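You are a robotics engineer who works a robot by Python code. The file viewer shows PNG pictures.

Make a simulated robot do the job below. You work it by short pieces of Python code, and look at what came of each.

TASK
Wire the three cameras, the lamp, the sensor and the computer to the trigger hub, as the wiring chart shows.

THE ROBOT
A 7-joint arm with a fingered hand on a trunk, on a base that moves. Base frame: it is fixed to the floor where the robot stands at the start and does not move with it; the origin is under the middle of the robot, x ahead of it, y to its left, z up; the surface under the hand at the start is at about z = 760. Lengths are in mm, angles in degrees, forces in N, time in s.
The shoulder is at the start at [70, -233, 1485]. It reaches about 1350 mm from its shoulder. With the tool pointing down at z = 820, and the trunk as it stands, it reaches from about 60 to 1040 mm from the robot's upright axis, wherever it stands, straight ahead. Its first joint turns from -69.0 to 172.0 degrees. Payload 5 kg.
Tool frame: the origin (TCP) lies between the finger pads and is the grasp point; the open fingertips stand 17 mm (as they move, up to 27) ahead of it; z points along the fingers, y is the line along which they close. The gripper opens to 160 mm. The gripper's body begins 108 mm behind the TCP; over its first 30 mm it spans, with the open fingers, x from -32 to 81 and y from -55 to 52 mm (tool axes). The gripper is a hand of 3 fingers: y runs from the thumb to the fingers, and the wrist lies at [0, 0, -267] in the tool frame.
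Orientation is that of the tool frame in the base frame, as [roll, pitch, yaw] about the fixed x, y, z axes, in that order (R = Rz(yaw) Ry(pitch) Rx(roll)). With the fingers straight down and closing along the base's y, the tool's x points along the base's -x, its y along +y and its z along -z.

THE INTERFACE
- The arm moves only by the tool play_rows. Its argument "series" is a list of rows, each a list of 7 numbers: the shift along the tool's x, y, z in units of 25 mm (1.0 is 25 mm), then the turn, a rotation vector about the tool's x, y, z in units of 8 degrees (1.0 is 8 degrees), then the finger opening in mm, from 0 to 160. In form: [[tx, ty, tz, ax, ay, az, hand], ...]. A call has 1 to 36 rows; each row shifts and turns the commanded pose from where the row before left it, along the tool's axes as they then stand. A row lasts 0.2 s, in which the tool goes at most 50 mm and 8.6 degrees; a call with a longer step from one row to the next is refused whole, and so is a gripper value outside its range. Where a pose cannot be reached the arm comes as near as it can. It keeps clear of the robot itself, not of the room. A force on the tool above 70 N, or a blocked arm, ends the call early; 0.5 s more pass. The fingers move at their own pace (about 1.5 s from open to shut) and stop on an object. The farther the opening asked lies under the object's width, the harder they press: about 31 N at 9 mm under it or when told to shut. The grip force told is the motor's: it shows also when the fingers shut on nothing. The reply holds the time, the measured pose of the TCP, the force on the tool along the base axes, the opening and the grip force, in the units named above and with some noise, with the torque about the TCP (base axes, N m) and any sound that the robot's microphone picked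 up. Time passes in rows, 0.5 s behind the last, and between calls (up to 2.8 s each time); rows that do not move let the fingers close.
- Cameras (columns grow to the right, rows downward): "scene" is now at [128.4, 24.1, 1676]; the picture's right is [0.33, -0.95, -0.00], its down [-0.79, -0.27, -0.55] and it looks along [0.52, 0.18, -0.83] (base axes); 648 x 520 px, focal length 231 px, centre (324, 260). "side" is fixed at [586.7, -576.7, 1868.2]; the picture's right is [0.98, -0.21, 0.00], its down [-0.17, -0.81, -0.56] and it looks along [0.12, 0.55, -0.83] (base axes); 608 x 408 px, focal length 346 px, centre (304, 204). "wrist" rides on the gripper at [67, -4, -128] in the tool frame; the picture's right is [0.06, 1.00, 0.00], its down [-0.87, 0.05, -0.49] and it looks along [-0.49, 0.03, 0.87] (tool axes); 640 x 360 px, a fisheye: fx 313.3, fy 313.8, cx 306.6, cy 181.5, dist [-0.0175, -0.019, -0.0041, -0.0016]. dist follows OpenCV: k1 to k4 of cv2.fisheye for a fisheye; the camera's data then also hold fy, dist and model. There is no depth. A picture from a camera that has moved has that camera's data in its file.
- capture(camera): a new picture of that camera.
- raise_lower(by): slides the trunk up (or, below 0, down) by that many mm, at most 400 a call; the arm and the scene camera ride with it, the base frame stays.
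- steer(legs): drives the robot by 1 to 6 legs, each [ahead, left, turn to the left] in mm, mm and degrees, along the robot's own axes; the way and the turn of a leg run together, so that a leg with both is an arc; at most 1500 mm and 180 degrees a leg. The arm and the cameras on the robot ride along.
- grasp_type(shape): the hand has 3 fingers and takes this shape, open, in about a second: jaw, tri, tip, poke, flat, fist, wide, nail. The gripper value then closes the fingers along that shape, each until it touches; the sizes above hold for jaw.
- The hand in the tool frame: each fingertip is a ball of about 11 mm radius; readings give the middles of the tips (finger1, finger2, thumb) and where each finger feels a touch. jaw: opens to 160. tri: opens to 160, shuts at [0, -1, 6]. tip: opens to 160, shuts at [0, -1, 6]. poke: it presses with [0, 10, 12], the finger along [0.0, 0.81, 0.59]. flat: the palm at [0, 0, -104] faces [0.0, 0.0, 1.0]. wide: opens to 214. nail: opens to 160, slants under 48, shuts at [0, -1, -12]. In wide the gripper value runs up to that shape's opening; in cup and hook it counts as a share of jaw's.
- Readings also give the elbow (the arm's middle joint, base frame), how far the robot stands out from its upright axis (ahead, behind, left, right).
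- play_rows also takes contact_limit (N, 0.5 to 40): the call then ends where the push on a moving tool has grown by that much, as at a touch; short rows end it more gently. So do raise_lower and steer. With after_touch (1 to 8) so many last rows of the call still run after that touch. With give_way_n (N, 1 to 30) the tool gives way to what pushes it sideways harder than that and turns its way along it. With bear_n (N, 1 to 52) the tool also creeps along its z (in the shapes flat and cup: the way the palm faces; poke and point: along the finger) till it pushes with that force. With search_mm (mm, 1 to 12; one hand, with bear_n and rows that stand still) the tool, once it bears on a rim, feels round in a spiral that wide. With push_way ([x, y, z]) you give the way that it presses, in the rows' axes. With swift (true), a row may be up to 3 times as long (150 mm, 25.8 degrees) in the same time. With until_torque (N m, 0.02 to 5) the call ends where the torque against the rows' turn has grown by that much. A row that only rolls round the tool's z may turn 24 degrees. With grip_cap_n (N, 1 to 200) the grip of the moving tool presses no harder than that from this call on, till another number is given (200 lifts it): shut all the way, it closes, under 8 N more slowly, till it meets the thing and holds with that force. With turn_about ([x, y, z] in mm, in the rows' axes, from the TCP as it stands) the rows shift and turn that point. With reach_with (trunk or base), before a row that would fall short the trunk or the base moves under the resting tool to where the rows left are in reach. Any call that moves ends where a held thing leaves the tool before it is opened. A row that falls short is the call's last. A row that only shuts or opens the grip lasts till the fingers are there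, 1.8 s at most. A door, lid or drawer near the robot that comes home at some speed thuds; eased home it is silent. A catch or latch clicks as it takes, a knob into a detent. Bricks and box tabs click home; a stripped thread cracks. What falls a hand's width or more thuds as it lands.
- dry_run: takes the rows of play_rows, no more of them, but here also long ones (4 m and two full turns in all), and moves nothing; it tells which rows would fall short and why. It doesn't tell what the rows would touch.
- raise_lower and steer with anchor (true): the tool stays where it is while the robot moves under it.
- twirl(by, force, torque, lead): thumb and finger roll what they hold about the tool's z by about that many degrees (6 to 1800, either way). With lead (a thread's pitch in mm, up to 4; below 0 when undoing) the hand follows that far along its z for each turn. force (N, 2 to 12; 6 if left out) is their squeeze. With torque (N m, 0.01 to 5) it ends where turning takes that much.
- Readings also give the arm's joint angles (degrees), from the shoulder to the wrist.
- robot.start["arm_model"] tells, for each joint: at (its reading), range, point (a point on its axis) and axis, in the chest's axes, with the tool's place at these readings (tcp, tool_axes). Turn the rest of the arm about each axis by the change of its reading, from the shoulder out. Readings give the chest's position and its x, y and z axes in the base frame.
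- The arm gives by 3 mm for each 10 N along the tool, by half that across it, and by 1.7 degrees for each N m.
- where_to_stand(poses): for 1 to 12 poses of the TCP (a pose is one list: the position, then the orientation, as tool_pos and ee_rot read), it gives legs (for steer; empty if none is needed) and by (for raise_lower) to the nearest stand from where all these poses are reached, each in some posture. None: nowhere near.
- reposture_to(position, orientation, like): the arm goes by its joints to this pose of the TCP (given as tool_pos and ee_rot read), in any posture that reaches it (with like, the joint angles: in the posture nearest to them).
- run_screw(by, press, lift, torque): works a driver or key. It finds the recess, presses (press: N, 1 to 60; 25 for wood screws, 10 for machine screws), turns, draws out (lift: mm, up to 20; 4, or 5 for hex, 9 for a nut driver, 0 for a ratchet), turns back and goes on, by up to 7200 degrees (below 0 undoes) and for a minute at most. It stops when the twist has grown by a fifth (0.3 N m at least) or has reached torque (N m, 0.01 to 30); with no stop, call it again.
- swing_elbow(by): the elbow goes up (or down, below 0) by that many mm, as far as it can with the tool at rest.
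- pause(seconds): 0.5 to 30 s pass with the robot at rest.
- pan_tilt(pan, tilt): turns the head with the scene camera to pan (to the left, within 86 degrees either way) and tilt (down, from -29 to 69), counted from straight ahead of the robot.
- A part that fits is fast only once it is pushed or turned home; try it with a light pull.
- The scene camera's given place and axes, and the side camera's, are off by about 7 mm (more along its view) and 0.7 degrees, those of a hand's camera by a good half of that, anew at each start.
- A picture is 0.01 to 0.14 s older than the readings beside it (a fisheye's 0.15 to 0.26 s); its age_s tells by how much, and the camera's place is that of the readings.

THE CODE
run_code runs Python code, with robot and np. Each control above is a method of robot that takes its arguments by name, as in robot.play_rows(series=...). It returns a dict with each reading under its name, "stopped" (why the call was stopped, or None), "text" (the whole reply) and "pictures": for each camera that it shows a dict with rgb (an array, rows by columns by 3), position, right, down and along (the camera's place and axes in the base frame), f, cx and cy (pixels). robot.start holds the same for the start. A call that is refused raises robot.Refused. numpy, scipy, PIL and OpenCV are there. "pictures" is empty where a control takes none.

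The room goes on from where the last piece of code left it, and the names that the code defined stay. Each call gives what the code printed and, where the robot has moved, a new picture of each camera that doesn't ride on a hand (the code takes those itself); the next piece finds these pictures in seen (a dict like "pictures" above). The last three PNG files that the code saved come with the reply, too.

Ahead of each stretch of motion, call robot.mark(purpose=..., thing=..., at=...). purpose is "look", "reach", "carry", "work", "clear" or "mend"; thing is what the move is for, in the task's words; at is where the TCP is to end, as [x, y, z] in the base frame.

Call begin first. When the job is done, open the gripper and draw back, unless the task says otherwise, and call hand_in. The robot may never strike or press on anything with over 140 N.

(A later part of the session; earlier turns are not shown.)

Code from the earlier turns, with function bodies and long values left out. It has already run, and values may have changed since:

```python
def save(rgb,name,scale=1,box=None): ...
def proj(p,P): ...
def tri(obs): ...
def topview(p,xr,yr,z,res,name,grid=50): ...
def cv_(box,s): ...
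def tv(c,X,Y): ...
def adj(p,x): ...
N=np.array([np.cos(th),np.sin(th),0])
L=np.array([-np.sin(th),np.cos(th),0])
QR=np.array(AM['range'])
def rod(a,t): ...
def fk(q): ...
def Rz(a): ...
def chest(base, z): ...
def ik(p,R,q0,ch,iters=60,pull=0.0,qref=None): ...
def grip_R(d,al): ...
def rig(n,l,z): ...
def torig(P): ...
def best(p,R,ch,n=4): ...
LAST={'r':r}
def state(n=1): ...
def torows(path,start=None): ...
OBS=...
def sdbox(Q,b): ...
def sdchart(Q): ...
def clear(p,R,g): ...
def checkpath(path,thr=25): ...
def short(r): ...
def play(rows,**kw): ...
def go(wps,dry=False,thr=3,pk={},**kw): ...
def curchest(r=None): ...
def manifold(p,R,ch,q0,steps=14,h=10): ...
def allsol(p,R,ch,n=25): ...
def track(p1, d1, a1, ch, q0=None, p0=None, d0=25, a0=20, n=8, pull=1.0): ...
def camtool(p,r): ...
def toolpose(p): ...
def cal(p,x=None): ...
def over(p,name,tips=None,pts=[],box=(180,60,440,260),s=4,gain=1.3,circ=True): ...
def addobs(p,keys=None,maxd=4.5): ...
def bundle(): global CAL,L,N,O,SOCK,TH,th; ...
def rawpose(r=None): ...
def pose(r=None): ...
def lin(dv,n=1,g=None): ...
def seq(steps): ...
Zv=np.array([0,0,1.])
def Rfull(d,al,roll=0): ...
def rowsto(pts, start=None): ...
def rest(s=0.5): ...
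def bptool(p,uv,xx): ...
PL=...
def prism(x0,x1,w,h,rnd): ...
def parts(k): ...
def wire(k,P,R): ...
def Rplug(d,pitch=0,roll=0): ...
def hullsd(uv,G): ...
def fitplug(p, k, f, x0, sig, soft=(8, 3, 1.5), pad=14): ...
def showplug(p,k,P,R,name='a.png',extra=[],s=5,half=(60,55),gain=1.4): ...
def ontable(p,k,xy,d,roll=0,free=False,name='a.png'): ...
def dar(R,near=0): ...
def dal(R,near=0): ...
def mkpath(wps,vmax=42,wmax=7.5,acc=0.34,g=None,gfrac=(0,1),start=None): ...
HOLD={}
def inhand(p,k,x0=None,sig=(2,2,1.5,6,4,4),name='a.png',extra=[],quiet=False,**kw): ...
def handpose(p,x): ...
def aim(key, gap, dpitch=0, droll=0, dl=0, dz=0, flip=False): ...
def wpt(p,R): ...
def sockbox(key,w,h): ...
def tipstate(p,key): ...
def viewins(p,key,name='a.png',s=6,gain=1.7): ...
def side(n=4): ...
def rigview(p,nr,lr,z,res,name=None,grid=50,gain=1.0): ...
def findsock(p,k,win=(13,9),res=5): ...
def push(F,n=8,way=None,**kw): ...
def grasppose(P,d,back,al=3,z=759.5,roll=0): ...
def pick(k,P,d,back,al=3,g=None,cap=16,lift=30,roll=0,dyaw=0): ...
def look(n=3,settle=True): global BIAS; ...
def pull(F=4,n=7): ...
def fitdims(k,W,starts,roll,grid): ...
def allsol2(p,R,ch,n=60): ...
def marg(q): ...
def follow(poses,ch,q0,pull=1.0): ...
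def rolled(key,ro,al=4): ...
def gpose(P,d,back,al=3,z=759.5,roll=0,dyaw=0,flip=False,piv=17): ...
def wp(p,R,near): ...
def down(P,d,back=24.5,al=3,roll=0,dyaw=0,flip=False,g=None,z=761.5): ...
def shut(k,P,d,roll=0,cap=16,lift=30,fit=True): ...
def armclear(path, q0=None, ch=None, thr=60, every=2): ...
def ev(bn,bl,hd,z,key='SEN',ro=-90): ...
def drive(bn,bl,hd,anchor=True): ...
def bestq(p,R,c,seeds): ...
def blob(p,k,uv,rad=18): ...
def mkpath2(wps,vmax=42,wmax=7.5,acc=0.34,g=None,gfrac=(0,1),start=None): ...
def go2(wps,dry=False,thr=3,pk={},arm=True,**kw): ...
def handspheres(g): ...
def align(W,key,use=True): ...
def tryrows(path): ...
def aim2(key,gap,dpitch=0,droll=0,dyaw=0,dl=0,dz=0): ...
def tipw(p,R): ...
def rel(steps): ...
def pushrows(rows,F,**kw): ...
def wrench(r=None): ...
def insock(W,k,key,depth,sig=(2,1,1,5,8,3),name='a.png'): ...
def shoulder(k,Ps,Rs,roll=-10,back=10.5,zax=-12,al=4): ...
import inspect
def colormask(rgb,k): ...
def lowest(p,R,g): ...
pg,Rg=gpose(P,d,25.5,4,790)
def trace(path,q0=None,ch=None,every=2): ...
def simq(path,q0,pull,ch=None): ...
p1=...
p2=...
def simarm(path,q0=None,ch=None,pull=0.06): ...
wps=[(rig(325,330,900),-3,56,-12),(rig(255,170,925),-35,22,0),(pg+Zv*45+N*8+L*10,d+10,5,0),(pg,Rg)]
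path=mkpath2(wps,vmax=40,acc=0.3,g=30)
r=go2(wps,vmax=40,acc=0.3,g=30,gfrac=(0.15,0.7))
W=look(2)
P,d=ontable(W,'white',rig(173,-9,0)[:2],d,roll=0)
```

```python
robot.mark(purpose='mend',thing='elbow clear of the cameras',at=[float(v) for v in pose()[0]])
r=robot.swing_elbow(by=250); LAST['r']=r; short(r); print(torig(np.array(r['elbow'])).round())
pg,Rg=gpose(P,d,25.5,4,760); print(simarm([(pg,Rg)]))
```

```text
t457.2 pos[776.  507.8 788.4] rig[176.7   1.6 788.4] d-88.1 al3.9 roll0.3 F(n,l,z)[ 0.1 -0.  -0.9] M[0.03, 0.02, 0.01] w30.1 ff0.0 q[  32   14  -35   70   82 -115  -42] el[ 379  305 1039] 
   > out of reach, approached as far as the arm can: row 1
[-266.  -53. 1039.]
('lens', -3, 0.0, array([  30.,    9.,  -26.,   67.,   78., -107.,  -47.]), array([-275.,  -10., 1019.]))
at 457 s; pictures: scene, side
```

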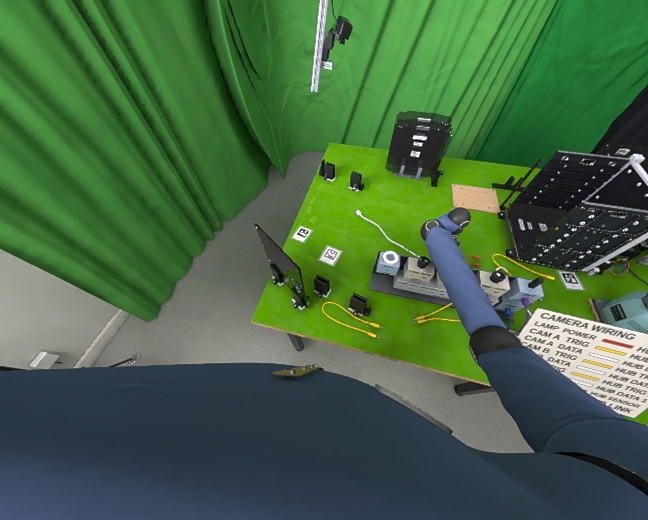

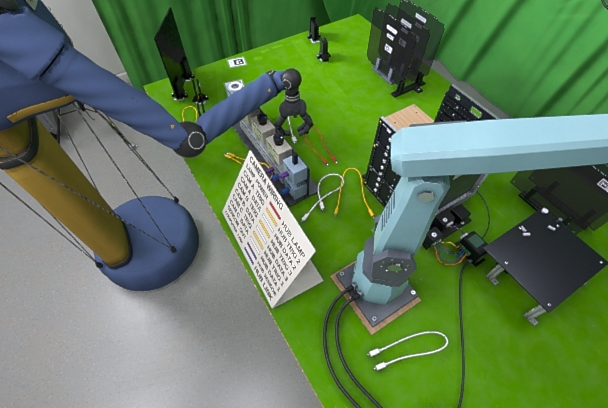

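```python
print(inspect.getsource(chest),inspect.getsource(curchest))
q,e,Pj=ik(*pose(),LAST['r']['joint angles'],curchest(),10,0); print(torig(Pj).round(),q.round())
for j in robot.start['arm_model']['joints'] if 'joints' in robot.start['arm_model'] else []: print(j)
def simbase(bn,bl,hd,z,pl=0.03,n=10,q0=None,tool=None):
    x,y,h=LAST['r']['robot x, y, heading']; b=rig(bn,bl,0); z0=curchest()[0][2]; q=np.array(LAST['r']['joint angles'] if q0 is None else q0,float); p,R=tool or pose()
    for k in np.linspace(0,1,n+1)[1:]:
        c=chest((x+(b[0]-x)*k,y+(b[1]-y)*k,h+(hd-h)*k),z0+(z-z0)*k); q,e,P_=ik(p,R,q,c,25,pl)
    return q,c,e
def fore(q,c,p,R):
    q,e,P_=ik(p,R,q,c,25,0.03); a,b=torig(P_[3]),torig(P_[4]); k=(30-a[0])/(b[0]-a[0]); return q.round(),round(e,1),a.round(),(a+(b-a)*k).round()
for bn,z in((-627,1487),(-700,1487),(-760,1487),(-760,1530),(-800,1487)):
    q,c,e=simbase(bn,323,16,z); print(bn,z,fore(q,c,pg,Rg))
```

```text
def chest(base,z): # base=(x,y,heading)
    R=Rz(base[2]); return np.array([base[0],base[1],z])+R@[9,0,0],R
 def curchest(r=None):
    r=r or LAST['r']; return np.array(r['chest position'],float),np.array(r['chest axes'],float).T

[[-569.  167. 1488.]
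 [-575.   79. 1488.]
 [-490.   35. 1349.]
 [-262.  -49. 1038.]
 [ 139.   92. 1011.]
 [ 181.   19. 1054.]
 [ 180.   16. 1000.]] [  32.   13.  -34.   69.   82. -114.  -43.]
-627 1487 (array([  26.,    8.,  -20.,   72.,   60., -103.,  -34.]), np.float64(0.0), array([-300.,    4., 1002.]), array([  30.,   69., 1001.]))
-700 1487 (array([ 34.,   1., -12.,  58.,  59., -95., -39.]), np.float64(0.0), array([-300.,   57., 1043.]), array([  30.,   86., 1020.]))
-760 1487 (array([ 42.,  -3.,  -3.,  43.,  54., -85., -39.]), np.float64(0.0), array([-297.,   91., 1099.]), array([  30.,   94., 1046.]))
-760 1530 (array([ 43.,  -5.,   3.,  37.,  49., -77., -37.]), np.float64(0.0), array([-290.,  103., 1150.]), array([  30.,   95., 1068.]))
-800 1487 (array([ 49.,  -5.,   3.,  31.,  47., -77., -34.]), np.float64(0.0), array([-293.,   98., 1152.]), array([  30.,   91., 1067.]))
at 457 s; pictures: none, as the robot has not moved
```

```python
robot.mark(purpose='reach',thing='white cable (camera B data)',at=[float(v) for v in pg])
r=drive(-780,323,16.1,anchor=True); print(torig(np.array(r['elbow'])).round())
W=look(2); P,d=ontable(W,'white',(P-Rplug(d)[:,0]*13)[:2],d,roll=0); pg,Rg=gpose(P,d,25.5,4,760); print(fore(r['joint angles'],curchest(),pg,Rg),simarm([(pg,Rg)]))
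```

```text
t461.0 pos[777.3 507.7 787.2] rig[177.9   1.1 787.2] d-88.1 al3.9 roll-0.0 F(n,l,z)[ 0.7  1.  -0.5] M[0.0, 0.01, 0.01] w30.1 ff0.1 q[ 48  -5   0  38  62 -82 -44] el[ 310  443 1138] 
base [-778.  317.] 16.1
[-283.  100. 1138.]
white mid [774.1 494.2 -84.8] front [775.3 481.1 764.5] rms 0.146
(array([ 47.,  -5.,   3.,  35.,  56., -78., -42.]), np.float64(0.0), array([-286.,  101., 1136.]), array([  30.,   98., 1064.])) ('lens', 31, 0.0, array([ 47.,  -5.,   3.,  35.,  55., -78., -42.]), array([-286.,  101., 1136.]))
at 461 s; pictures: scene, side, a.png
```

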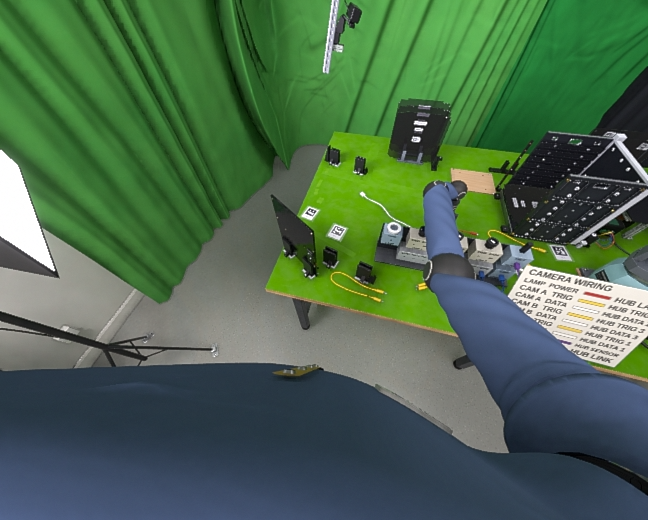

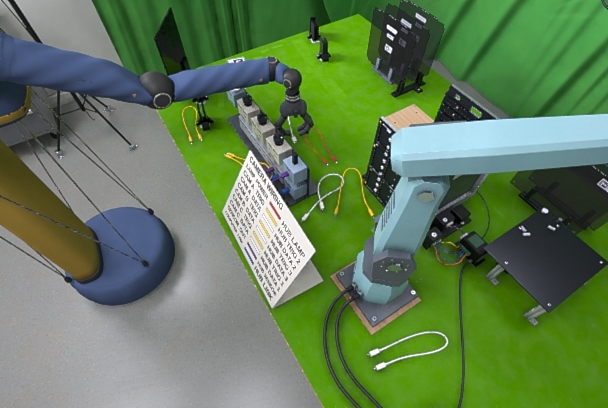

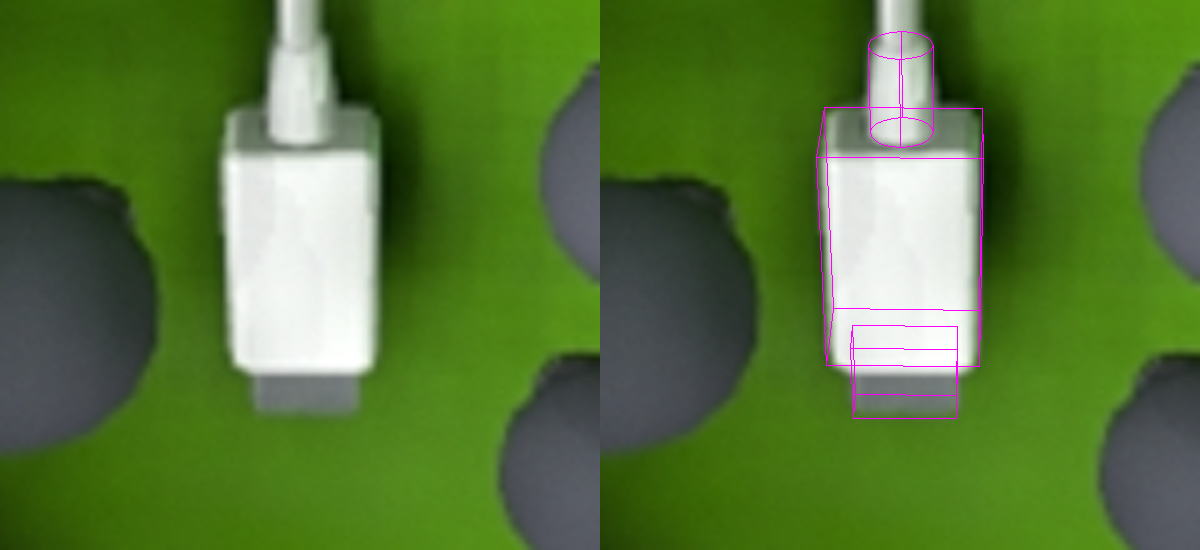

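```python
grid=[dict(w=w,h=h,L=Ln) for w in(15.5,16,16.5) for h in(9,10,11,12) for Ln in(26,27,28)]
o=fitdims('white',W,[((774.1,494.2),-84.8)],0,grid); print(o[:8])
PL['white'].update(w=16,h=11,L=27,tl=9.5,tw=12); P,d=ontable(W,'white',(774.1,494.2),d,roll=0)
m,v=colormask(W['rgb'],'white'); save(np.dstack([m*255,m*255*v,255*(1-v)]),'b.png',6,(250,120,350,220))
```

```text
[(np.float64(0.069), {'w': 16, 'h': 10, 'L': 27}), (np.float64(0.07), {'w': 16, 'h': 9, 'L': 28}), (np.float64(0.07), {'w': 16, 'h': 11, 'L': 26}), (np.float64(0.072), {'w': 16, 'h': 10, 'L': 28}), (np.float64(0.073), {'w': 16, 'h': 11, 'L': 27}), (np.float64(0.074), {'w': 16, 'h': 9, 'L': 27}), (np.float64(0.074), {'w': 16, 'h': 12, 'L': 26}), (np.float64(0.076), {'w': 16, 'h': 10, 'L': 26})]
white mid [774.1 494.  -84.7] front [775.4 480.5 764.5] rms 0.073
at 461 s; pictures: a.png, b.png
```

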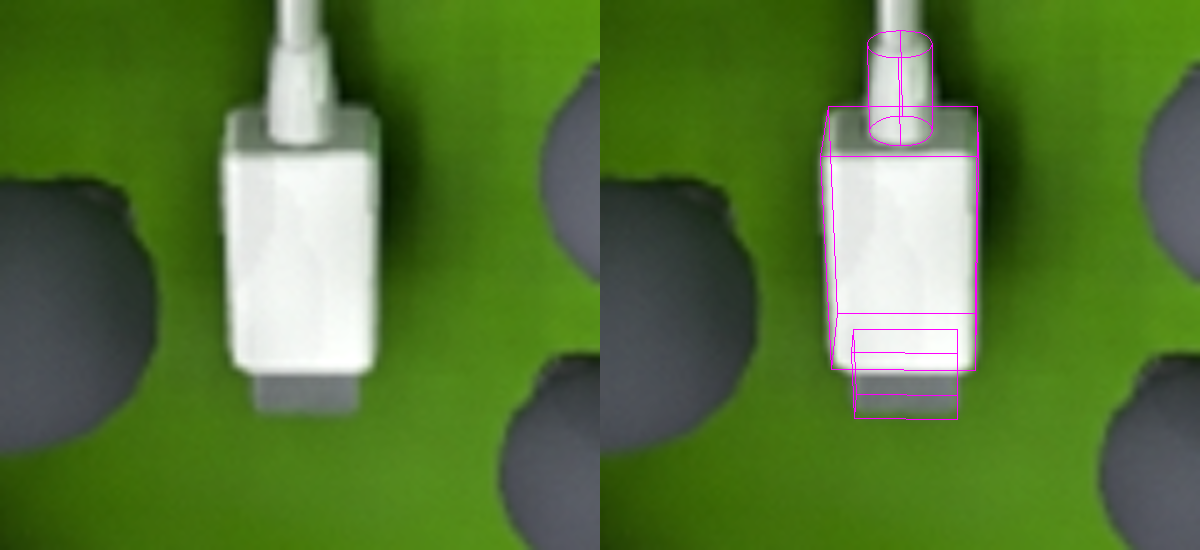

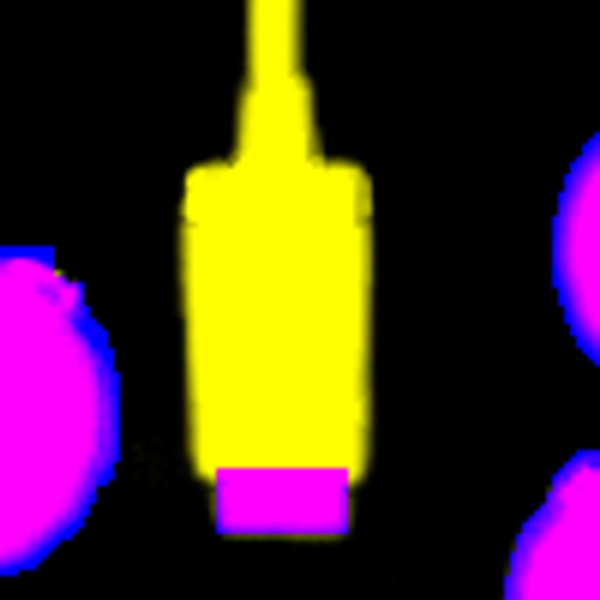

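```python
PL['white'].update(w=16,h=10.5,L=27.3,tl=9,tw=12); P,d=ontable(W,'white',(774.1,494.2),d,roll=0,name=None)
pg,Rg=gpose(P,d,25.8,4,760)
HOLD.update(k='white',x=np.array([-25.8,-1.2,-3,0,4,0.]))
pa,Ra=aim2('hD3',14)
A=[(rig(200,50,870),-80,5,0),(rig(265,170,1110),-30,15,0),(rig(240,215,1350),25,30,0),(rig(140,228,1450),45,36,0),(rig(-22,222,1450),52,36,0)]
B=[(rig(-24,222,1250),54,30,0),(rig(-100,125,1090),45,18,0),(rig(-130,0,940),30,8,0),(rig(-95,-85,845),22,4,0),(pa,Ra)]
def chain(segs,start,q0,ch=None,**kw):
    for s in segs:
        path=mkpath2(s,start=start,**kw); o=simarm(path,q0,ch); print(len(path),checkpath(path,40),o); q0=o[3]; start=path[-1][:2]
    return q0
q=chain([A,B],(pg+Zv*30,Rg),LAST['r']['joint angles'],vmax=32,acc=0.14)
trace2=lambda path,q0:[print(i,torig(p[0]).round(),o[0].round(),o[1].round(),round(o[2],1)) for i,(p,o) in enumerate(zip(path,simq(path,q0,0.06))) if i%4==0 or i==len(path)-1]
_=trace2(mkpath2(A+B,start=(pg+Zv*30,Rg),vmax=32,acc=0.14),LAST['r']['joint angles'])
```

```text
white mid [774.1 493.8 -84.8] front [775.4 480.2 764.2] rms 0.071
36 {'rig': (28, 0)} ('lens', 55, 190.7, array([  51.,  -19.,    1.,  123.,    2., -115., -116.]), array([-277.,  234., 1184.]))
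32 {'rig': (22, 31), 'lens': (34, 31)} ('chart', 73, 188.7, array([  14.,    3.,   10.,   93.,    4., -103., -108.]), array([-555.,   36.,  953.]))
0 [175.   3. 794.] [ 47.  -5.  -2.  38.  61. -83. -45.] [-287.   95. 1135.] 0.0
4 [192.  35. 844.] [ 49.  -4. -10.  40.  63. -91. -45.] [-276.   95. 1149.] 0.0
8 [225.  95. 945.] [  53.   -3.  -25.   45.   60. -103.  -48.] [-256.   89. 1177.] 0.0
12 [ 256.  152. 1053.] [  56.   -2.  -32.   53.   47. -108.  -56.] [-240.   87. 1203.] 0.0
16 [ 266.  184. 1175.] [  58.   -0.  -33.   65.   35. -110.  -68.] [-232.   71. 1216.] 0.0
20 [ 254.  207. 1294.] [  56.   -2.  -23.   80.   24. -110.  -88.] [-238.   83. 1206.] 0.0
24 [ 205.  221. 1408.] [  57.   -9.  -10.   91.   15. -115. -108.] [-237.  137. 1214.] 4.9
28 [  93.  228. 1450.] [  53.  -17.    0.  107.    3. -115. -113.] [-261.  210. 1198.] 88.4
32 [ -23.  222. 1438.] [  50.  -19.    1.  123.    2. -115. -117.] [-283.  235. 1176.] 188.3
36 [ -23.  222. 1311.] [  37.  -18.   -1.  123.    2. -115. -121.] [-365.  229. 1082.] 124.9
40 [ -43.  204. 1191.] [  26.  -14.   -3.  123.    2. -115. -121.] [-445.  199. 1014.] 81.2
44 [ -97.  133. 1101.] [  18.   -8.   -2.  125.    2. -115. -118.] [-517.  144.  969.] 79.1
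48 [-120.   54. 1004.] [  11.   -3.    2.  121.    2. -115. -114.] [-577.   97.  945.] 46.1
52 [-128.  -29.  909.] [   8.    1.    7.  113.    4. -115. -111.] [-610.   61.  937.] 2.8
56 [-83. -89. 832.] [  11.    3.   10.  100.    5. -107. -110.] [-581.   39.  945.] 0.0
60 [-49. -98. 805.] [  14.    3.   10.   93.    4. -103. -108.] [-555.   36.  953.] 0.0
at 461 s; pictures: none, as the robot has not moved
```

```python
p0,R0=pose(); c=curchest()
for nm,s in(('now',LAST['r']['joint angles']),('up',[63,25,-90,40,-70,-10,139])):
    M=manifold(p0,R0,c,np.array(s,float),steps=40,h=10); print(nm)
    for q,P_ in M[::2]: print(q.round(),torig(P_[3]).round())
```

```text
now
[  84.    8. -147.   44.  -43.   30.  157.] [-179.  -20. 1394.]
[  82.   10. -140.   42.  -49.   27.  151.] [-183.  -27. 1380.]
[  79.   11. -128.   38.  -58.   20.  141.] [-190.  -35. 1354.]
[  75.   12. -115.   33.  -64.   11.  132.] [-198.  -38. 1330.]
[  72.   12. -101.   30.  -69.    1.  124.] [-204.  -37. 1309.]
[ 69.  12. -88.  26. -72. -11. 117.] [-211.  -36. 1290.]
[ 66.  12. -73.  25. -74. -23. 111.] [-217.  -36. 1274.]
[ 64.  12. -59.  24. -74. -35. 105.] [-226.  -38. 1257.]
[ 60.  12. -45.  25. -74. -48.  99.] [-236.  -40. 1236.]
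[ 57.  11. -32.  27. -72. -60.  93.] [-249.  -39. 1211.]
[ 53.   9. -19.  31. -68. -72.  85.] [-266.  -32. 1182.]
[ 49.   7.  -9.  36. -60. -81.  75.] [-285.  -18. 1151.]
[ 46.   6.  -4.  41. -49. -87.  62.] [-3.030e+02 -1.000e+00  1.124e+03]
[ 43.   4.  -2.  46. -36. -90.  49.] [-319.   13. 1104.]
[ 41.   3.  -2.  49. -22. -91.  36.] [-329.   25. 1091.]
[ 40.   2.  -3.  50.  -7. -92.  22.] [-335.   34. 1085.]
[ 40.   1.  -5.  50.   8. -92.   9.] [-334.   43. 1084.]
[ 41.   0.  -6.  49.  23. -91.  -4.] [-328.   53. 1090.]
[ 43.  -1.  -6.  46.  37. -90. -17.] [-316.   66. 1101.]
[ 45.  -3.  -4.  41.  50. -86. -31.] [-299.   82. 1119.]
[ 49.  -5.   1.  36.  61. -80. -43.] [-279.  100. 1145.]
[ 52.  -8.  11.  31.  68. -71. -53.] [-259.  116. 1174.]
[ 56. -10.  24.  27.  72. -59. -61.] [-242.  126. 1202.]
[ 59. -11.  37.  25.  74. -47. -68.] [-229.  129. 1227.]
[ 62. -12.  51.  24.  74. -35. -74.] [-219.  129. 1247.]
[ 65. -12.  66.  25.  74. -22. -79.] [-211.  129. 1264.]
[ 67. -13.  80.  27.  72. -10. -86.] [-204.  130. 1281.]
[ 70. -13.  94.  30.  69.   1. -93.] [-198.  133. 1299.]
[  74.  -13.  107.   34.   64.   12. -100.] [-191.  136. 1320.]
[  77.  -13.  120.   38.   57.   20. -109.] [-184.  136. 1345.]
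[  81.  -12.  132.   42.   48.   27. -119.] [-177.  131. 1371.]
[  84.  -10.  144.   45.   38.   33. -129.] [-171.  120. 1395.]
up
[  84.    8. -147.   44.  -43.   30.  157.] [-179.  -20. 1394.]
[  81.   10. -135.   40.  -52.   24.  147.] [-186.  -31. 1370.]
[  77.   11. -123.   36.  -60.   17.  137.] [-193.  -37. 1345.]
[  74.   12. -110.   32.  -67.    7.  129.] [-200.  -38. 1321.]
[ 71.  12. -96.  28. -71.  -4. 122.] [-207.  -37. 1301.]
[ 68.  12. -82.  26. -73. -15. 115.] [-213.  -36. 1284.]
[ 65.  12. -68.  24. -74. -28. 109.] [-220.  -37. 1268.]
[ 62.  12. -54.  24. -74. -40. 103.] [-229.  -39. 1249.]
[ 59.  11. -40.  26. -73. -53.  97.] [-241.  -40. 1227.]
[ 56.  10. -27.  28. -71. -65.  90.] [-255.  -37. 1201.]
[ 52.   9. -15.  33. -65. -75.  81.] [-273.  -27. 1170.]
[ 48.   7.  -7.  38. -57. -83.  70.] [-292.  -11. 1140.]
[ 45.   5.  -3.  43. -45. -88.  57.] [-310.    5. 1115.]
[ 42.   4.  -2.  47. -31. -90.  44.] [-323.   18. 1098.]
[ 41.   3.  -2.  50. -16. -91.  30.] [-332.   29. 1088.]
[ 40.   2.  -4.  51.  -1. -92.  17.] [-335.   38. 1084.]
[ 41.   1.  -5.  50.  13. -92.   4.] [-332.   47. 1086.]
[ 42.  -0.  -6.  48.  28. -91.  -9.] [-324.   57. 1093.]
[ 44.  -2.  -6.  44.  42. -89. -23.] [-310.   71. 1107.]
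[ 46.  -4.  -3.  39.  55. -85. -36.] [-292.   89. 1128.]
[ 50.  -6.   5.  34.  64. -77. -47.] [-271.  107. 1156.]
[ 54.  -9.  16.  29.  70. -67. -57.] [-252.  121. 1185.]
[ 57. -10.  29.  26.  73. -55. -64.] [-237.  128. 1212.]
[ 60. -11.  43.  24.  74. -42. -70.] [-225.  129. 1235.]
[ 63. -12.  57.  24.  74. -30. -76.] [-216.  129. 1254.]
[ 66. -12.  71.  25.  74. -17. -82.] [-208.  129. 1270.]
at 461 s; pictures: none, as the robot has not moved
```

```python
import time
rng=np.random.default_rng(0); q0=np.array([47.,-5.,3.,35.,55.,-78.,-42.]); res=[]; t0=time.time()
def qsim(path,q0,pull=0.06,it=14):
    ch=curchest(); q=np.array(q0,float); ee=0; mx=0; qs=[]
    for p,R,*_ in path:
        q1,e,P_=ik(p,R,q,ch,it+12 if pull else it,pull); mx=max(mx,np.abs(q1-q).max()); q=q1; ee=max(ee,e); qs.append(q)
        if ee>3: break
    return q,ee,mx,np.array(qs)
while time.time()-t0<40:
    d1,a1,r1=rng.uniform(-110,-60),rng.uniform(-25,25),rng.uniform(-30,30); d2,a2,r2=rng.uniform(-90,0),rng.uniform(-10,35),rng.uniform(-30,30)
    A=[(rig(205,50,880),d1,a1,r1),(rig(260,160,1110),d2,a2,r2),(rig(240,215,1350),15,32,0),(rig(140,228,1450),45,36,0)]
    path=mkpath2(A,start=(pg+Zv*30,Rg),vmax=40,acc=0.3); q,ee,mx,qs=qsim(path,q0)
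    res.append((ee<3,round(mx),round(float(marg(q)),2) if ee<3 else 0,np.round([d1,a1,r1,d2,a2,r2]),q.round(),len(path)))
ok=[t for t in res if t[0]]; print(len(res),len(ok))
for t in sorted(ok,key=lambda t:t[1])[:15]: print(t)
```

```text
100 0
at 461 s; pictures: none, as the robot has not moved
```

```python
A=[(rig(200,50,870),-80,5,0),(rig(265,170,1110),-30,15,0),(rig(240,215,1350),25,30,0),(rig(140,228,1450),45,36,0),(rig(-22,222,1450),52,36,0)]
for s in([72.,12,-101,30,-69,1,124],[70.,-13,94,30,69,1,-93],[46.,6,-4,41,-49,-87,62]):
    print(s); _=trace2(mkpath2(A+B,start=(pg+Zv*30,Rg),vmax=32,acc=0.14),s)
print([t[4] for t in res[:12]])
```

```text
[72.0, 12, -101, 30, -69, 1, 124]
0 [175.   3. 794.] [  73.   13. -101.   33.  -70.   -0.  122.] [-206.  -49. 1313.] 0.0
4 [192.  35. 844.] [ 75.  11. -99.  33. -74.  -2. 121.] [-194.  -32. 1339.] 0.0
8 [225.  95. 945.] [  82.    7. -102.   34.  -78.   -1.  113.] [-174.    9. 1400.] 0.0
12 [ 256.  152. 1053.] [  90.    4. -107.   38.  -80.    1.   95.] [-164.   42. 1475.] 0.0
16 [ 266.  184. 1175.] [ 100.    7. -110.   54.  -77.    0.   80.] [-173.    9. 1571.] 0.0
20 [ 254.  207. 1294.] [ 109.   15. -109.   73.  -69.   -2.   61.] [-210.  -72. 1655.] 0.0
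24 [ 205.  221. 1408.] [ 116.   25. -105.   86.  -63.    1.   45.] [-262. -155. 1707.] 0.0
28 [  93.  228. 1450.] [ 119.   34. -100.  104.  -62.    1.   42.] [-318. -234. 1718.] 0.0
32 [ -23.  222. 1438.] [121.  41. -98. 119. -63.   2.  47.] [-361. -284. 1716.] 0.0
36 [ -23.  222. 1311.] [ 113.   40. -102.  120.  -60.   -6.   44.] [-327. -283. 1654.] 0.0
40 [ -43.  204. 1191.] [ 105.   40. -106.  121.  -60.  -12.   43.] [-305. -281. 1593.] 0.0
44 [ -97.  133. 1101.] [ 100.   44. -109.  123.  -63.  -15.   47.] [-324. -311. 1547.] 0.0
48 [-120.   54. 1004.] [  93.   48. -111.  119.  -64.  -17.   48.] [-349. -340. 1491.] 0.0
52 [-128.  -29.  909.] [  85.   51. -112.  111.  -62.  -17.   45.] [-380. -363. 1437.] 0.0
56 [-83. -89. 832.] [  78.   50. -109.   96.  -59.  -13.   39.] [-378. -353. 1391.] 0.0
60 [-49. -98. 805.] [  74.   48. -106.   89.  -59.  -13.   36.] [-365. -336. 1365.] 0.0
[70.0, -13, 94, 30, 69, 1, -93]
0 [175.   3. 794.] [ 70. -15.  92.  33.  70.  -0. -97.] [-199.  149. 1300.] 0.0
4 [192.  35. 844.] [ 73. -17.  91.  34.  73.   1. -98.] [-194.  173. 1329.] 0.0
8 [225.  95. 945.] [  78.  -22.   88.   35.   77.    2. -108.] [-191.  220. 1381.] 0.0
12 [ 256.  152. 1053.] [  79.  -23.   71.   38.   83.   -8. -128.] [-190.  230. 1402.] 103.6
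16 [ 266.  184. 1175.] [  75.  -23.   48.   56.   84.  -22. -161.] [-196.  237. 1378.] 261.2
20 [ 254.  207. 1294.] [  69.    6.  -51.   71.   78. -115. -124.] [-197.    9. 1306.] 66.7
24 [ 205.  221. 1408.] [  59.   -4.  -18.   90.   33. -115. -118.] [-227.   95. 1227.] 17.1
28 [  93.  228. 1450.] [  53.  -16.   -1.  107.    5. -115. -114.] [-260.  202. 1196.] 88.7
32 [ -23.  222. 1438.] [  50.  -19.    1.  123.    2. -115. -117.] [-283.  234. 1176.] 188.3
36 [ -23.  222. 1311.] [  37.  -18.   -1.  123.    2. -115. -121.] [-365.  229. 1082.] 124.9
40 [ -43.  204. 1191.] [  26.  -14.   -3.  123.    2. -115. -121.] [-445.  199. 1014.] 81.2
44 [ -97.  133. 1101.] [  18.   -8.   -2.  125.    2. -115. -118.] [-517.  144.  969.] 79.1
48 [-120.   54. 1004.] [  11.   -3.    2.  121.    2. -115. -114.] [-577.   97.  945.] 46.1
52 [-128.  -29.  909.] [   8.    1.    7.  113.    4. -115. -111.] [-610.   61.  937.] 2.8
56 [-83. -89. 832.] [  11.    3.   10.  100.    5. -107. -110.] [-581.   39.  945.] 0.0
60 [-49. -98. 805.] [  14.    3.   10.   93.    4. -103. -108.] [-555.   36.  953.] 0.0
[46.0, 6, -4, 41, -49, -87, 62]
0 [175.   3. 794.] [ 45.   5.  -3.  43. -52. -88.  61.] [-305.    0. 1121.] 0.0
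4 [192.  35. 844.] [ 48.   2.  -0.  44. -54. -94.  61.] [-288.   27. 1136.] 0.0
8 [225.  95. 945.] [  53.   -3.    3.   45.  -59. -103.   53.] [-256.   75. 1177.] 0.0
12 [ 256.  152. 1053.] [  58.   -8.    3.   47.  -64. -109.   34.] [-230.  118. 1222.] 0.0
16 [ 266.  184. 1175.] [  58.  -12.    5.   59.  -62. -115.    5.] [-231.  158. 1230.] 0.4
20 [ 254.  207. 1294.] [  57.  -17.    9.   76.  -56. -115.  -34.] [-242.  201. 1226.] 0.0
24 [ 205.  221. 1408.] [  58.  -22.   13.   90.  -33. -115.  -79.] [-249.  248. 1239.] 16.9
28 [  93.  228. 1450.] [  54.  -20.    4.  107.   -3. -115. -110.] [-265.  235. 1203.] 88.3
32 [ -23.  222. 1438.] [  50.  -20.    2.  123.    1. -115. -117.] [-283.  236. 1176.] 188.3
36 [ -23.  222. 1311.] [  37.  -18.   -1.  123.    2. -115. -121.] [-365.  229. 1082.] 124.9
40 [ -43.  204. 1191.] [  26.  -14.   -3.  123.    2. -115. -121.] [-445.  199. 1014.] 81.2
44 [ -97.  133. 1101.] [  18.   -8.   -2.  125.    2. -115. -118.] [-517.  144.  969.] 79.1
48 [-120.   54. 1004.] [  11.   -3.    2.  121.    2. -115. -114.] [-577.   97.  945.] 46.1
52 [-128.  -29.  909.] [   8.    1.    7.  113.    4. -115. -111.] [-610.   61.  937.] 2.8
56 [-83. -89. 832.] [  11.    3.   10.  100.    5. -107. -110.] [-581.   39.  945.] 0.0
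60 [-49. -98. 805.] [  14.    3.   10.   93.    4. -103. -108.] [-555.   36.  953.] 0.0
[array([  60.,    0.,   12.,   19.,   -0., -102.,    4.]), array([  56.,   -7.,  -13.,   95.,   20., -115., -106.]), array([  67.,   -4.,  -52.,   41.,   44., -115.,  -17.]), array([  60.,    0.,   12.,   19.,   -0., -101.,   17.]), array([  56.,  -10.,   -9.,   95.,    6., -115.,  -97.]), array([  63.,   -1.,    6.,   18.,   -0., -101.,    2.]), array([  71.,   -7.,  -43.,   32.,   50., -115.,  -54.]), array([  56.,   -8.,  -12.,   94.,   13., -115., -101.]), array([  69.,   -9.,  -27.,   20.,   -0., -111.,   18.]), array([  73.,   -8.,  -12.,   13.,   -0., -107.,  -26.]), array([  55.,  -15.,    0.,   94.,  -14., -115.,  -86.]), array([  55.,   -9.,  -10.,   94.,    9., -115.,  -99.])]
at 461 s; pictures: none, as the robot has not moved
```

```python
def simswing(p,R,q,by,h=6):
    ch=curchest(); q,e,P_=ik(p,R,q,ch,20); z0=P_[3][2]; g0=None
    for i in range(80):
        x,Rx,PP,A_=fk(q); J=np.vstack([np.cross(A_,x-PP).T,300*A_.T]); nv=np.linalg.svd(J)[2][-1]
        c=[ik(p,R,np.clip(q+s*nv*h,QR[:,0],QR[:,1]),ch,15) for s in(1,-1)]; c=[t for t in c if t[1]<0.5]
        if not c: break
        t=max(c,key=lambda t:t[2][3][2])
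        if g0 is None: g0=(t[2][3][2]-P_[3][2])
        if t[2][3][2]<=P_[3][2]+0.01: break
        q,e,P_=t
        if P_[3][2]-z0>by: break
    return q,torig(P_[3]),g0
res=[]; t0=time.time()
while time.time()-t0<40:
    n1,l1,z1=rng.uniform(180,260),rng.uniform(20,220),rng.uniform(850,1000); d1,a1,r1=rng.uniform(-100,-20),rng.uniform(-15,35),rng.uniform(-25,25)
    path=mkpath2([(rig(n1,l1,z1),d1,a1,r1)],start=(pg+Zv*30,Rg),vmax=40,acc=0.3); q,ee,mx,qs=qsim(path,q0)
    if ee>1: continue
    q2,el,g0=simswing(*path[-1][:2],q,280)
    res.append((q2[2]<-60 and q2[4]<0,round(g0 or 0,1),round(mx),np.round([n1,l1,z1,d1,a1,r1]),q.round(),q2.round(),el.round()))
ok=[t for t in res if t[0]]; print(len(res),len(ok))
for t in sorted(ok,key=lambda t:-t[1])[:12]: print(t)
```

```text
182 0
at 461 s; pictures: none, as the robot has not moved
```

```python
ch=curchest()
def jpath(qa,qb,n=12):
    out=[]
    for k in np.linspace(0,1,n):
        q=qa+(qb-qa)*k; x,Rx,P_,A_=fk(q); p=ch[0]+ch[1]@x; R=ch[1]@Rx; P_=P_@ch[1].T+ch[0]
        print(round(k,2),torig(p).round(),np.round(dar(R)),'elbow',torig(P_[3]).round(),'fore end',torig(P_[4]).round(),min(clear(p,R,10).values()).round())
pa1=mkpath2([(rig(235,110,960),-75,10,0)],start=(pg+Zv*30,Rg)); qa=qsim(pa1,q0)[0]
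qb,e,_=ik(rig(265,170,1200),Rfull(-20,20,0),[100,7,-110,54,-77,0,80],ch,40); print(qa.round(),qb.round()); jpath(qa,qb)
qbot,e,_=ik(pg+Zv*30,Rg,[40,2,-3,50,-7,-92,22],ch,20)
res=[]; t0=time.time()
while time.time()-t0<30:
    d1,a1,r1=rng.uniform(-100,-60),rng.uniform(-10,25),rng.uniform(-25,25); d2,a2,r2=rng.uniform(-70,0),rng.uniform(5,35),rng.uniform(-25,25)
    A=[(rig(200,60,880),d1,a1,r1),(rig(250,170,1110),d2,a2,r2),(rig(240,215,1350),15,32,0),(rig(140,228,1450),45,36,0)]
    path=mkpath2(A,start=(pg+Zv*30,Rg),vmax=40,acc=0.3); q,ee,mx,qs=qsim(path,qbot)
    res.append((ee<3,round(mx),np.round([d1,a1,r1,d2,a2,r2]),q.round(),len(path)))
ok=[t for t in res if t[0]]; print(len(res),len(ok))
for t in sorted(ok,key=lambda t:t[1])[:15]: print(t)
```

```text
[  57.   -5.  -28.   37.   63. -102.  -43.] [ 101.    7. -110.   54.  -79.   -0.   83.]
0.0 [235. 110. 960.] [-75.  10.  -0.] elbow [-234.  112. 1214.] fore end [ 177.  220. 1192.] 117.0
0.09 [ 315.   90. 1050.] [-68.  24.  11.] elbow [-218.  105. 1246.] fore end [ 187.  236. 1249.] 210.0
0.18 [ 391.  101. 1147.] [-56.  37.  22.] elbow [-203.   96. 1278.] fore end [ 193.  252. 1300.] 223.0
0.27 [ 453.  143. 1238.] [-41.  50.  30.] elbow [-191.   88. 1312.] fore end [ 194.  267. 1346.] 181.0
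0.36 [ 493.  209. 1309.] [-23.  62.  34.] elbow [-181.   79. 1345.] fore end [ 193.  280. 1386.] 148.0
0.45 [ 511.  281. 1348.] [-7. 68. 34.] elbow [-173.   70. 1379.] fore end [ 190.  289. 1420.] 128.0
0.55 [ 506.  344. 1351.] [ 5. 68. 31.] elbow [-168.   60. 1413.] fore end [ 186.  296. 1448.] 102.0
0.64 [ 484.  380. 1325.] [11. 62. 28.] elbow [-165.   50. 1447.] fore end [ 181.  298. 1472.] 73.0
0.73 [ 447.  379. 1281.] [10. 51. 25.] elbow [-164.   40. 1482.] fore end [ 178.  294. 1492.] 77.0
0.82 [ 398.  337. 1235.] [ 4. 38. 19.] elbow [-165.   29. 1516.] fore end [ 175.  285. 1509.] 120.0
0.91 [ 337.  263. 1205.] [-6. 27. 11.] elbow [-169.   17. 1550.] fore end [ 172.  270. 1525.] 192.0
1.0 [ 265.  170. 1200.] [-20.  20.   0.] elbow [-176.    5. 1584.] fore end [ 171.  249. 1539.] 251.0
219 0
at 461 s; pictures: none, as the robot has not moved
```

```python
qg=ik(pg,Rg,qbot,ch,30,0.06)[0]; print('bottom at grasp',qg.round(),fore(qg,ch,pg,Rg))
for dn,dl,z1,ro,d1 in((10,50,785,0,-85),(20,80,790,0,-80),(20,80,800,8,-80),(20,80,800,-8,-80),(30,120,820,10,-70),(30,120,820,-10,-70)):
    path=mkpath2([(pg+Zv*20,Rg),(rig(178+dn,2+dl,z1),d1,4,ro)],start=(pg,Rg),vmax=40,acc=0.3); q,ee,mx,qs=qsim(path,qg); q2,el,g0=simswing(*path[-1][:2],q,280); print(dn,dl,z1,ro,q.round(),'->',q2.round(),el.round(),g0)
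res=[]; t0=time.time()
while time.time()-t0<30:
    n1,l1,z1=rng.uniform(170,260),rng.uniform(150,400),rng.uniform(790,880); d1,a1,r1=rng.uniform(-110,20),rng.uniform(0,35),rng.uniform(-20,20)
    path=mkpath2([(rig(n1,l1,z1),d1,a1,r1)],start=(pg+Zv*30,Rg),vmax=40,acc=0.3); q,ee,mx,qs=qsim(path,q0)
    if ee>1: continue
    q2,el,g0=simswing(*path[-1][:2],q,280)
    res.append((q2[2]<-60 and q2[4]<0,round(g0 or 0,1),round(mx),np.round([n1,l1,z1,d1,a1,r1]),q.round(),q2.round(),el.round()))
ok=[t for t in res if t[0]]; print(len(res),len(ok))
for t in sorted(ok,key=lambda t:-t[1])[:12]: print(t)
```

```text
bottom at grasp [ 40.   2.  -4.  48.  -8. -89.  20.] (array([ 40.,   2.,  -4.,  48.,  -8., -89.,  20.]), np.float64(0.0), array([-337.,   32., 1083.]), array([  30.,   12., 1037.]))
10 50 785 0 [ 42.  -0.  -6.  48.  -7. -91.  23.] -> [  82.    5. -144.   40.  -46.   30.  153.] [-177.   18. 1377.] 1.360295877250337
20 80 790 0 [ 43.  -1.  -7.  46.  -9. -90.  21.] -> [  82.    2. -147.   38.  -45.   33.  151.] [-174.   45. 1376.] 1.702858765948804
20 80 800 8 [ 38.   0. -10.  57.  -8. -87.  23.] -> [  77.   12. -114.   46.  -59.   -0.  135.] [-193.  -42. 1348.] 1.449285515411475
20 80 800 -8 [ 50.  -2.  -5.  35.  -9. -93.  20.] -> [ 67.  -0. -19.   2. -48. -70.  58.] [-196.   60. 1296.] 2.3733841806385954
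30 120 820 10 [ 38.  -1. -11.  59. -12. -86.  19.] -> [  77.   12. -110.   49.  -59.   -4.  126.] [-192.  -41. 1352.] 1.8470964012865352
30 120 820 -10 [ 53.  -4.  -7.  30. -12. -93.  15.] -> [ 67.  -4. -15.   2. -39. -76.  41.] [-193.   87. 1305.] 3.90017203853904
127 2
(np.True_, np.float64(1.7), 6, array([182., 221., 871.,  12.,  33., -20.]), array([ 38.,   7., -54.,  72.,  36., -84., -80.]), array([  76.,    8., -107.,   66.,  -68.,  -43.,   57.]), array([-1.880e+02,  1.000e+00,  1.341e+03]))
(np.True_, np.float64(0.3), 6, array([225., 185., 807., -15.,  35.,  -9.]), array([ 41.,  -3., -45.,  50.,  43., -75., -65.]), array([  81.,   -8., -141.,   45.,  -57.,  -10.,   94.]), array([-179.,  140., 1367.]))
at 461 s; pictures: none, as the robot has not moved
```

```python
res=[]; t0=time.time()
while time.time()-t0<50:
    n1,l1,z1=rng.uniform(240,340),rng.uniform(100,300),rng.uniform(850,950); d1,a1,r1=rng.uniform(-25,30),rng.uniform(30,60),rng.uniform(-25,10)
    d2,a2,r2=rng.uniform(-5,45),rng.uniform(35,65),rng.uniform(-20,20)
    A=[(rig(n1,l1,z1),d1,a1,r1),(rig(290,230,1150),d2,a2,r2),(rig(240,228,1380),35,45,0),(rig(120,228,1450),45,40,0)]
    path=mkpath2(A,start=(pg+Zv*30,Rg),vmax=42,acc=0.4); q,ee,mx,qs=qsim(path,q0)
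    res.append((ee<3,round(mx),np.round([n1,l1,z1,d1,a1,r1,d2,a2,r2]),q.round(),len(path),qs[:,5].min().round(),qs[:,4].max().round()))
ok=[t for t in res if t[0]]; print(len(res),len(ok))
for t in sorted(ok,key=lambda t:-t[5])[:20]: print(t[1:])
```

```text
156 0
at 461 s; pictures: none, as the robot has not moved
```

```python
res=[]; t0=time.time()
while time.time()-t0<45:
    n1,l1,z1=rng.uniform(250,330),rng.uniform(120,330),rng.uniform(850,1020); d1,a1,r1=rng.uniform(-10,45),rng.uniform(35,55),rng.uniform(-22,5)
    A=[(rig(205,40,835),-75,8,0),(rig(n1,l1,z1),d1,a1,r1)]
    path=mkpath2(A,start=(pg+Zv*30,Rg),vmax=42,acc=0.4); q,ee,mx,qs=qsim(path,q0)
    if ee>1: continue
    q2,el,g0=simswing(*path[-1][:2],q,300)
    res.append((q2[2]<-70 and q2[4]<0,round(g0 or 0,1),round(mx),np.round([n1,l1,z1,d1,a1,r1]),q.round(),q2.round(),el.round()))
ok=[t for t in res if t[0]]; print(len(res),len(ok))
for t in sorted(ok,key=lambda t:-t[1])[:15]: print(t[1:])
```

```text
117 108
(np.float64(9.3), 7, array([326., 277., 881.,  44.,  54., -18.]), array([ 39.,   8., -42.,  62.,  -5., -36., -76.]), array([  81.,    9., -132.,   62.,   -5.,  -29.,   16.]), array([-182.,  -20., 1377.]))
(np.float64(8.9), 7, array([287., 175., 872.,  29.,  55., -15.]), array([ 32.,  11., -37.,  71.,   6., -44., -77.]), array([  76.,   20., -118.,   71.,  -10.,  -41.,   13.]), array([-221., -119., 1336.]))
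(np.float64(8.1), 7, array([294., 161., 945.,  31.,  51., -19.]), array([ 33.,  10., -32.,  76.,   4., -54., -84.]), array([  76.,   24., -107.,   75.,  -21.,  -43.,    7.]), array([-231., -153., 1352.]))
(np.float64(8.0), 7, array([289., 165., 861.,  18.,  51., -21.]), array([ 38.,   9., -49.,  65.,  23., -54., -76.]), array([  80.,    9., -128.,   64.,  -32.,  -44.,   41.]), array([-184.,  -19., 1370.]))
(np.float64(7.7), 7, array([317., 154., 861.,  21.,  50., -22.]), array([ 39.,   9., -47.,  61.,  17., -51., -76.]), array([  81.,    7., -132.,   59.,  -30.,  -38.,   40.]), array([-179.,   -3., 1379.]))
(np.float64(7.6), 7, array([253., 212., 933.,   7.,  55.,  -4.]), array([ 34.,   7., -46.,  76.,  33., -60., -70.]), array([  77.,   16., -109.,   76.,  -37.,  -57.,   50.]), array([-203.,  -81., 1350.]))
(np.float64(7.6), 7, array([311., 159., 860.,  20.,  51., -19.]), array([ 38.,   8., -45.,  62.,  18., -51., -75.]), array([  80.,   10., -127.,   61.,  -28.,  -40.,   37.]), array([-186.,  -25., 1364.]))
(np.float64(6.9), 7, array([297., 185., 953.,  22.,  48., -21.]), array([ 39.,   8., -43.,  72.,  20., -63., -83.]), array([  81.,   15., -111.,   70.,  -39.,  -47.,   30.]), array([-193.,  -71., 1385.]))
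(np.float64(6.8), 8, array([258., 125., 949.,  30.,  52., -14.]), array([ 27.,   9., -21.,  83.,  -1., -55., -86.]), array([ 71.,  32., -99.,  82., -18., -44.,   2.]), array([-276., -217., 1323.]))
(np.float64(6.7), 7, array([260., 134., 916.,  11.,  52.,  -6.]), array([ 30.,   8., -34.,  77.,  22., -57., -76.]), array([  74.,   24., -105.,   77.,  -28.,  -52.,   33.]), array([-236., -152., 1331.]))
(np.float64(6.6), 7, array([278., 248., 988.,   3.,  55.,  -0.]), array([ 40.,   4., -48.,  74.,  37., -64., -68.]), array([  80.,   12., -106.,   72.,  -46.,  -55.,   60.]), array([-186.,  -42., 1378.]))
(np.float64(6.5), 7, array([322., 133., 876.,  28.,  45., -18.]), array([ 37.,   7., -33.,  63.,   5., -53., -82.]), array([  79.,   16., -119.,   61.,  -27.,  -33.,   22.]), array([-199.,  -79., 1363.]))
(np.float64(6.4), 7, array([280., 295., 855.,  44.,  41., -16.]), array([ 36.,   2., -34.,  65.,  -6., -53., -82.]), array([  78.,   10., -119.,   63.,  -25.,  -28.,   16.]), array([-188.,  -21., 1354.]))
(np.float64(6.4), 7, array([270., 194., 965.,   5.,  53.,  -3.]), array([ 36.,   6., -43.,  76.,  33., -63., -71.]), array([  78.,   17., -105.,   75.,  -42.,  -55.,   52.]), array([-204.,  -90., 1361.]))
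(np.float64(6.3), 7, array([282., 314., 860.,  16.,  53.,  -7.]), array([ 37.,   0., -49.,  61.,  24., -51., -67.]), array([  80.,    0., -129.,   60.,  -32.,  -41.,   57.]), array([-176.,   69., 1365.]))
at 461 s; pictures: none, as the robot has not moved
```

```python
robot.mark(purpose='reach',thing='white cable (camera B data)',at=[float(v) for v in pg])
r=down(P,d,back=25.8,al=4,g=28)
print(torig(np.array(r['elbow'])).round())
W=look(1,settle=False); P,d=ontable(W,'white',(P-Rplug(d)[:,0]*13.6)[:2],d,roll=0); t,R=W['tool']; print((R.T@(P-t)).round(1),t.round(1))
```

```text
t463.3 pos[773.8 505.8 762. ] rig[1.739e+02 5.000e-01 7.620e+02] d-84.7 al3.6 roll-0.2 F(n,l,z)[ 0.5 -0.5 -0.4] M[0.01, -0.01, -0.04] w28.2 ff0.0 q[ 47  -5   2  37  58 -80 -44] el[ 302  445 1131] 
   > joints allow a turn about the tool's z of: [300.0, -320.0]
t464.4 pos[772.8 504.6 758.3] rig[ 1.725e+02 -3.000e-01  7.583e+02] d-84.8 al3.6 roll-0.0 F(n,l,z)[-0.  -0.1  2.9] M[0.07, -0.03, -0.02] w28.3 ff0.0 q[ 47  -5   3  36  57 -79 -43] el[ 303  443 1130] 
   > mean force: [0.26, -0.19, 1.28]
   > touch: [[21.0, 17.5, -2.3], -, [7.4, -17.1, -2.2]]
   > joints allow a turn about the tool's z of: [300.0, -320.0]
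[-290.  102. 1130.]
white mid [774.4 492.2 -84.9] front [775.7 478.6 764.2] rms 0.063
[-26.7  -0.7  -3.6] [774.1 505.  758.9]
at 464 s; pictures: scene, side, a.png
```

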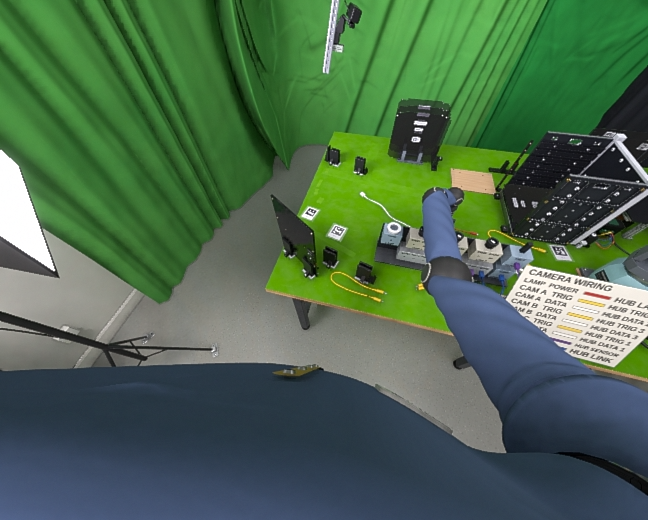

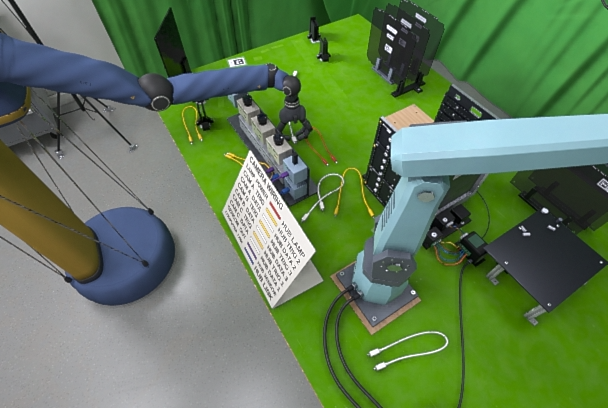

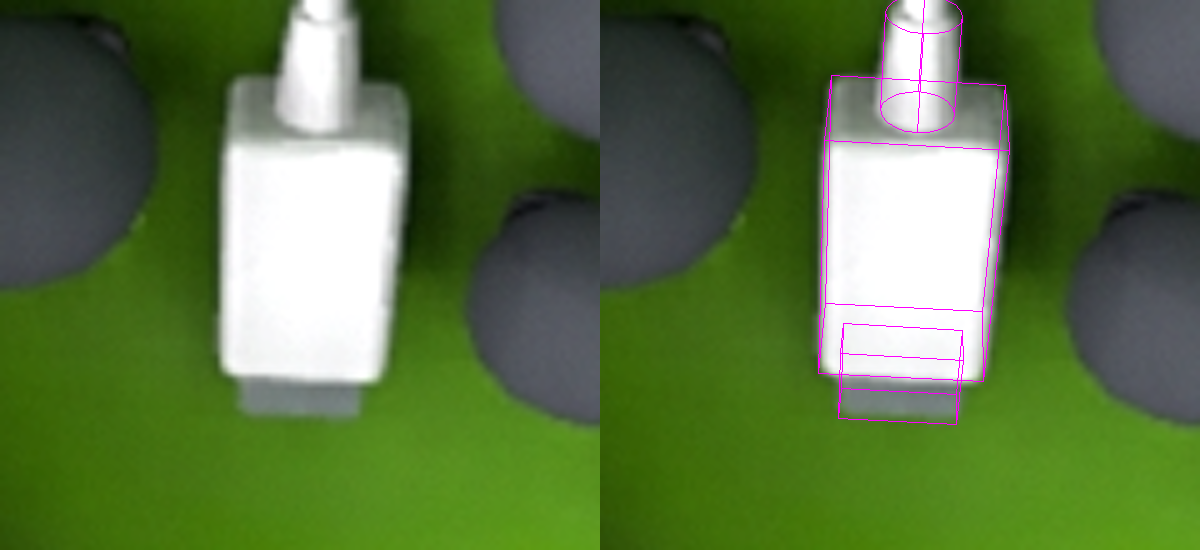

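```python
r=play(lin(Rplug(d)[:,0]*1.0,1,28)+lin([0,0,0],1,0),bear_n=3,grip_cap_n=5)
robot.mark(purpose='carry',thing='white cable (camera B data)',at=[float(v) for v in pose()[0]+Zv*30])
r=play(seq([(0*Zv,1,0),(Zv*14,2,0),(Zv*16,1,0)]),grip_cap_n=15); print(r['fingertips'])
HOLD.update(k='white',x=np.array([-26,-1,-3.5,0,4,0.]))
W=look(2,settle=False); HOLD['x']=inhand(W,'white')
```

```text
t465.9 pos[775.  504.8 759.2] rig[174.7  -0.9 759.2] d-84.8 al3.6 roll-0.0 F(n,l,z)[ 0.7 -0.7  3.9] M[0.07, -0.05, -0.03] w10.0 ff1.8 q[ 47  -5   3  37  57 -79 -43] el[ 303  443 1130] 
   > touch: [[15.7, 8.3, -3.0], -, [1.7, -9.9, -11.7]]
   > joints allow a turn about the tool's z of: [300.0, -320.0]
t467.5 pos[775.4 505.2 788.1] rig[ 1.752e+02 -6.000e-01  7.881e+02] d-84.9 al3.7 roll0.0 F(n,l,z)[ 0.2 -0.1 -0.3] M[0.0, -0.01, -0.04] w7.0 ff15.0 q[ 46  -4  -2  40  62 -84 -46] el[ 304  436 1132] 
   > touch: [[11.4, 2.9, -9.1], [-15.0, 7.8, -11.7], [-1.3, -7.8, -11.1]]
   > joints allow a turn about the tool's z of: [300.0, -270.0]
[[15.4, 10.7, -13.0], [-15.5, 15.7, -12.0], [0.0, -17.0, -13.4]]
in hand [-26.6  -2.   -3.6  -2.    4.7  -3. ] rms 0.053
at 468 s; pictures: scene, side, a.png
```

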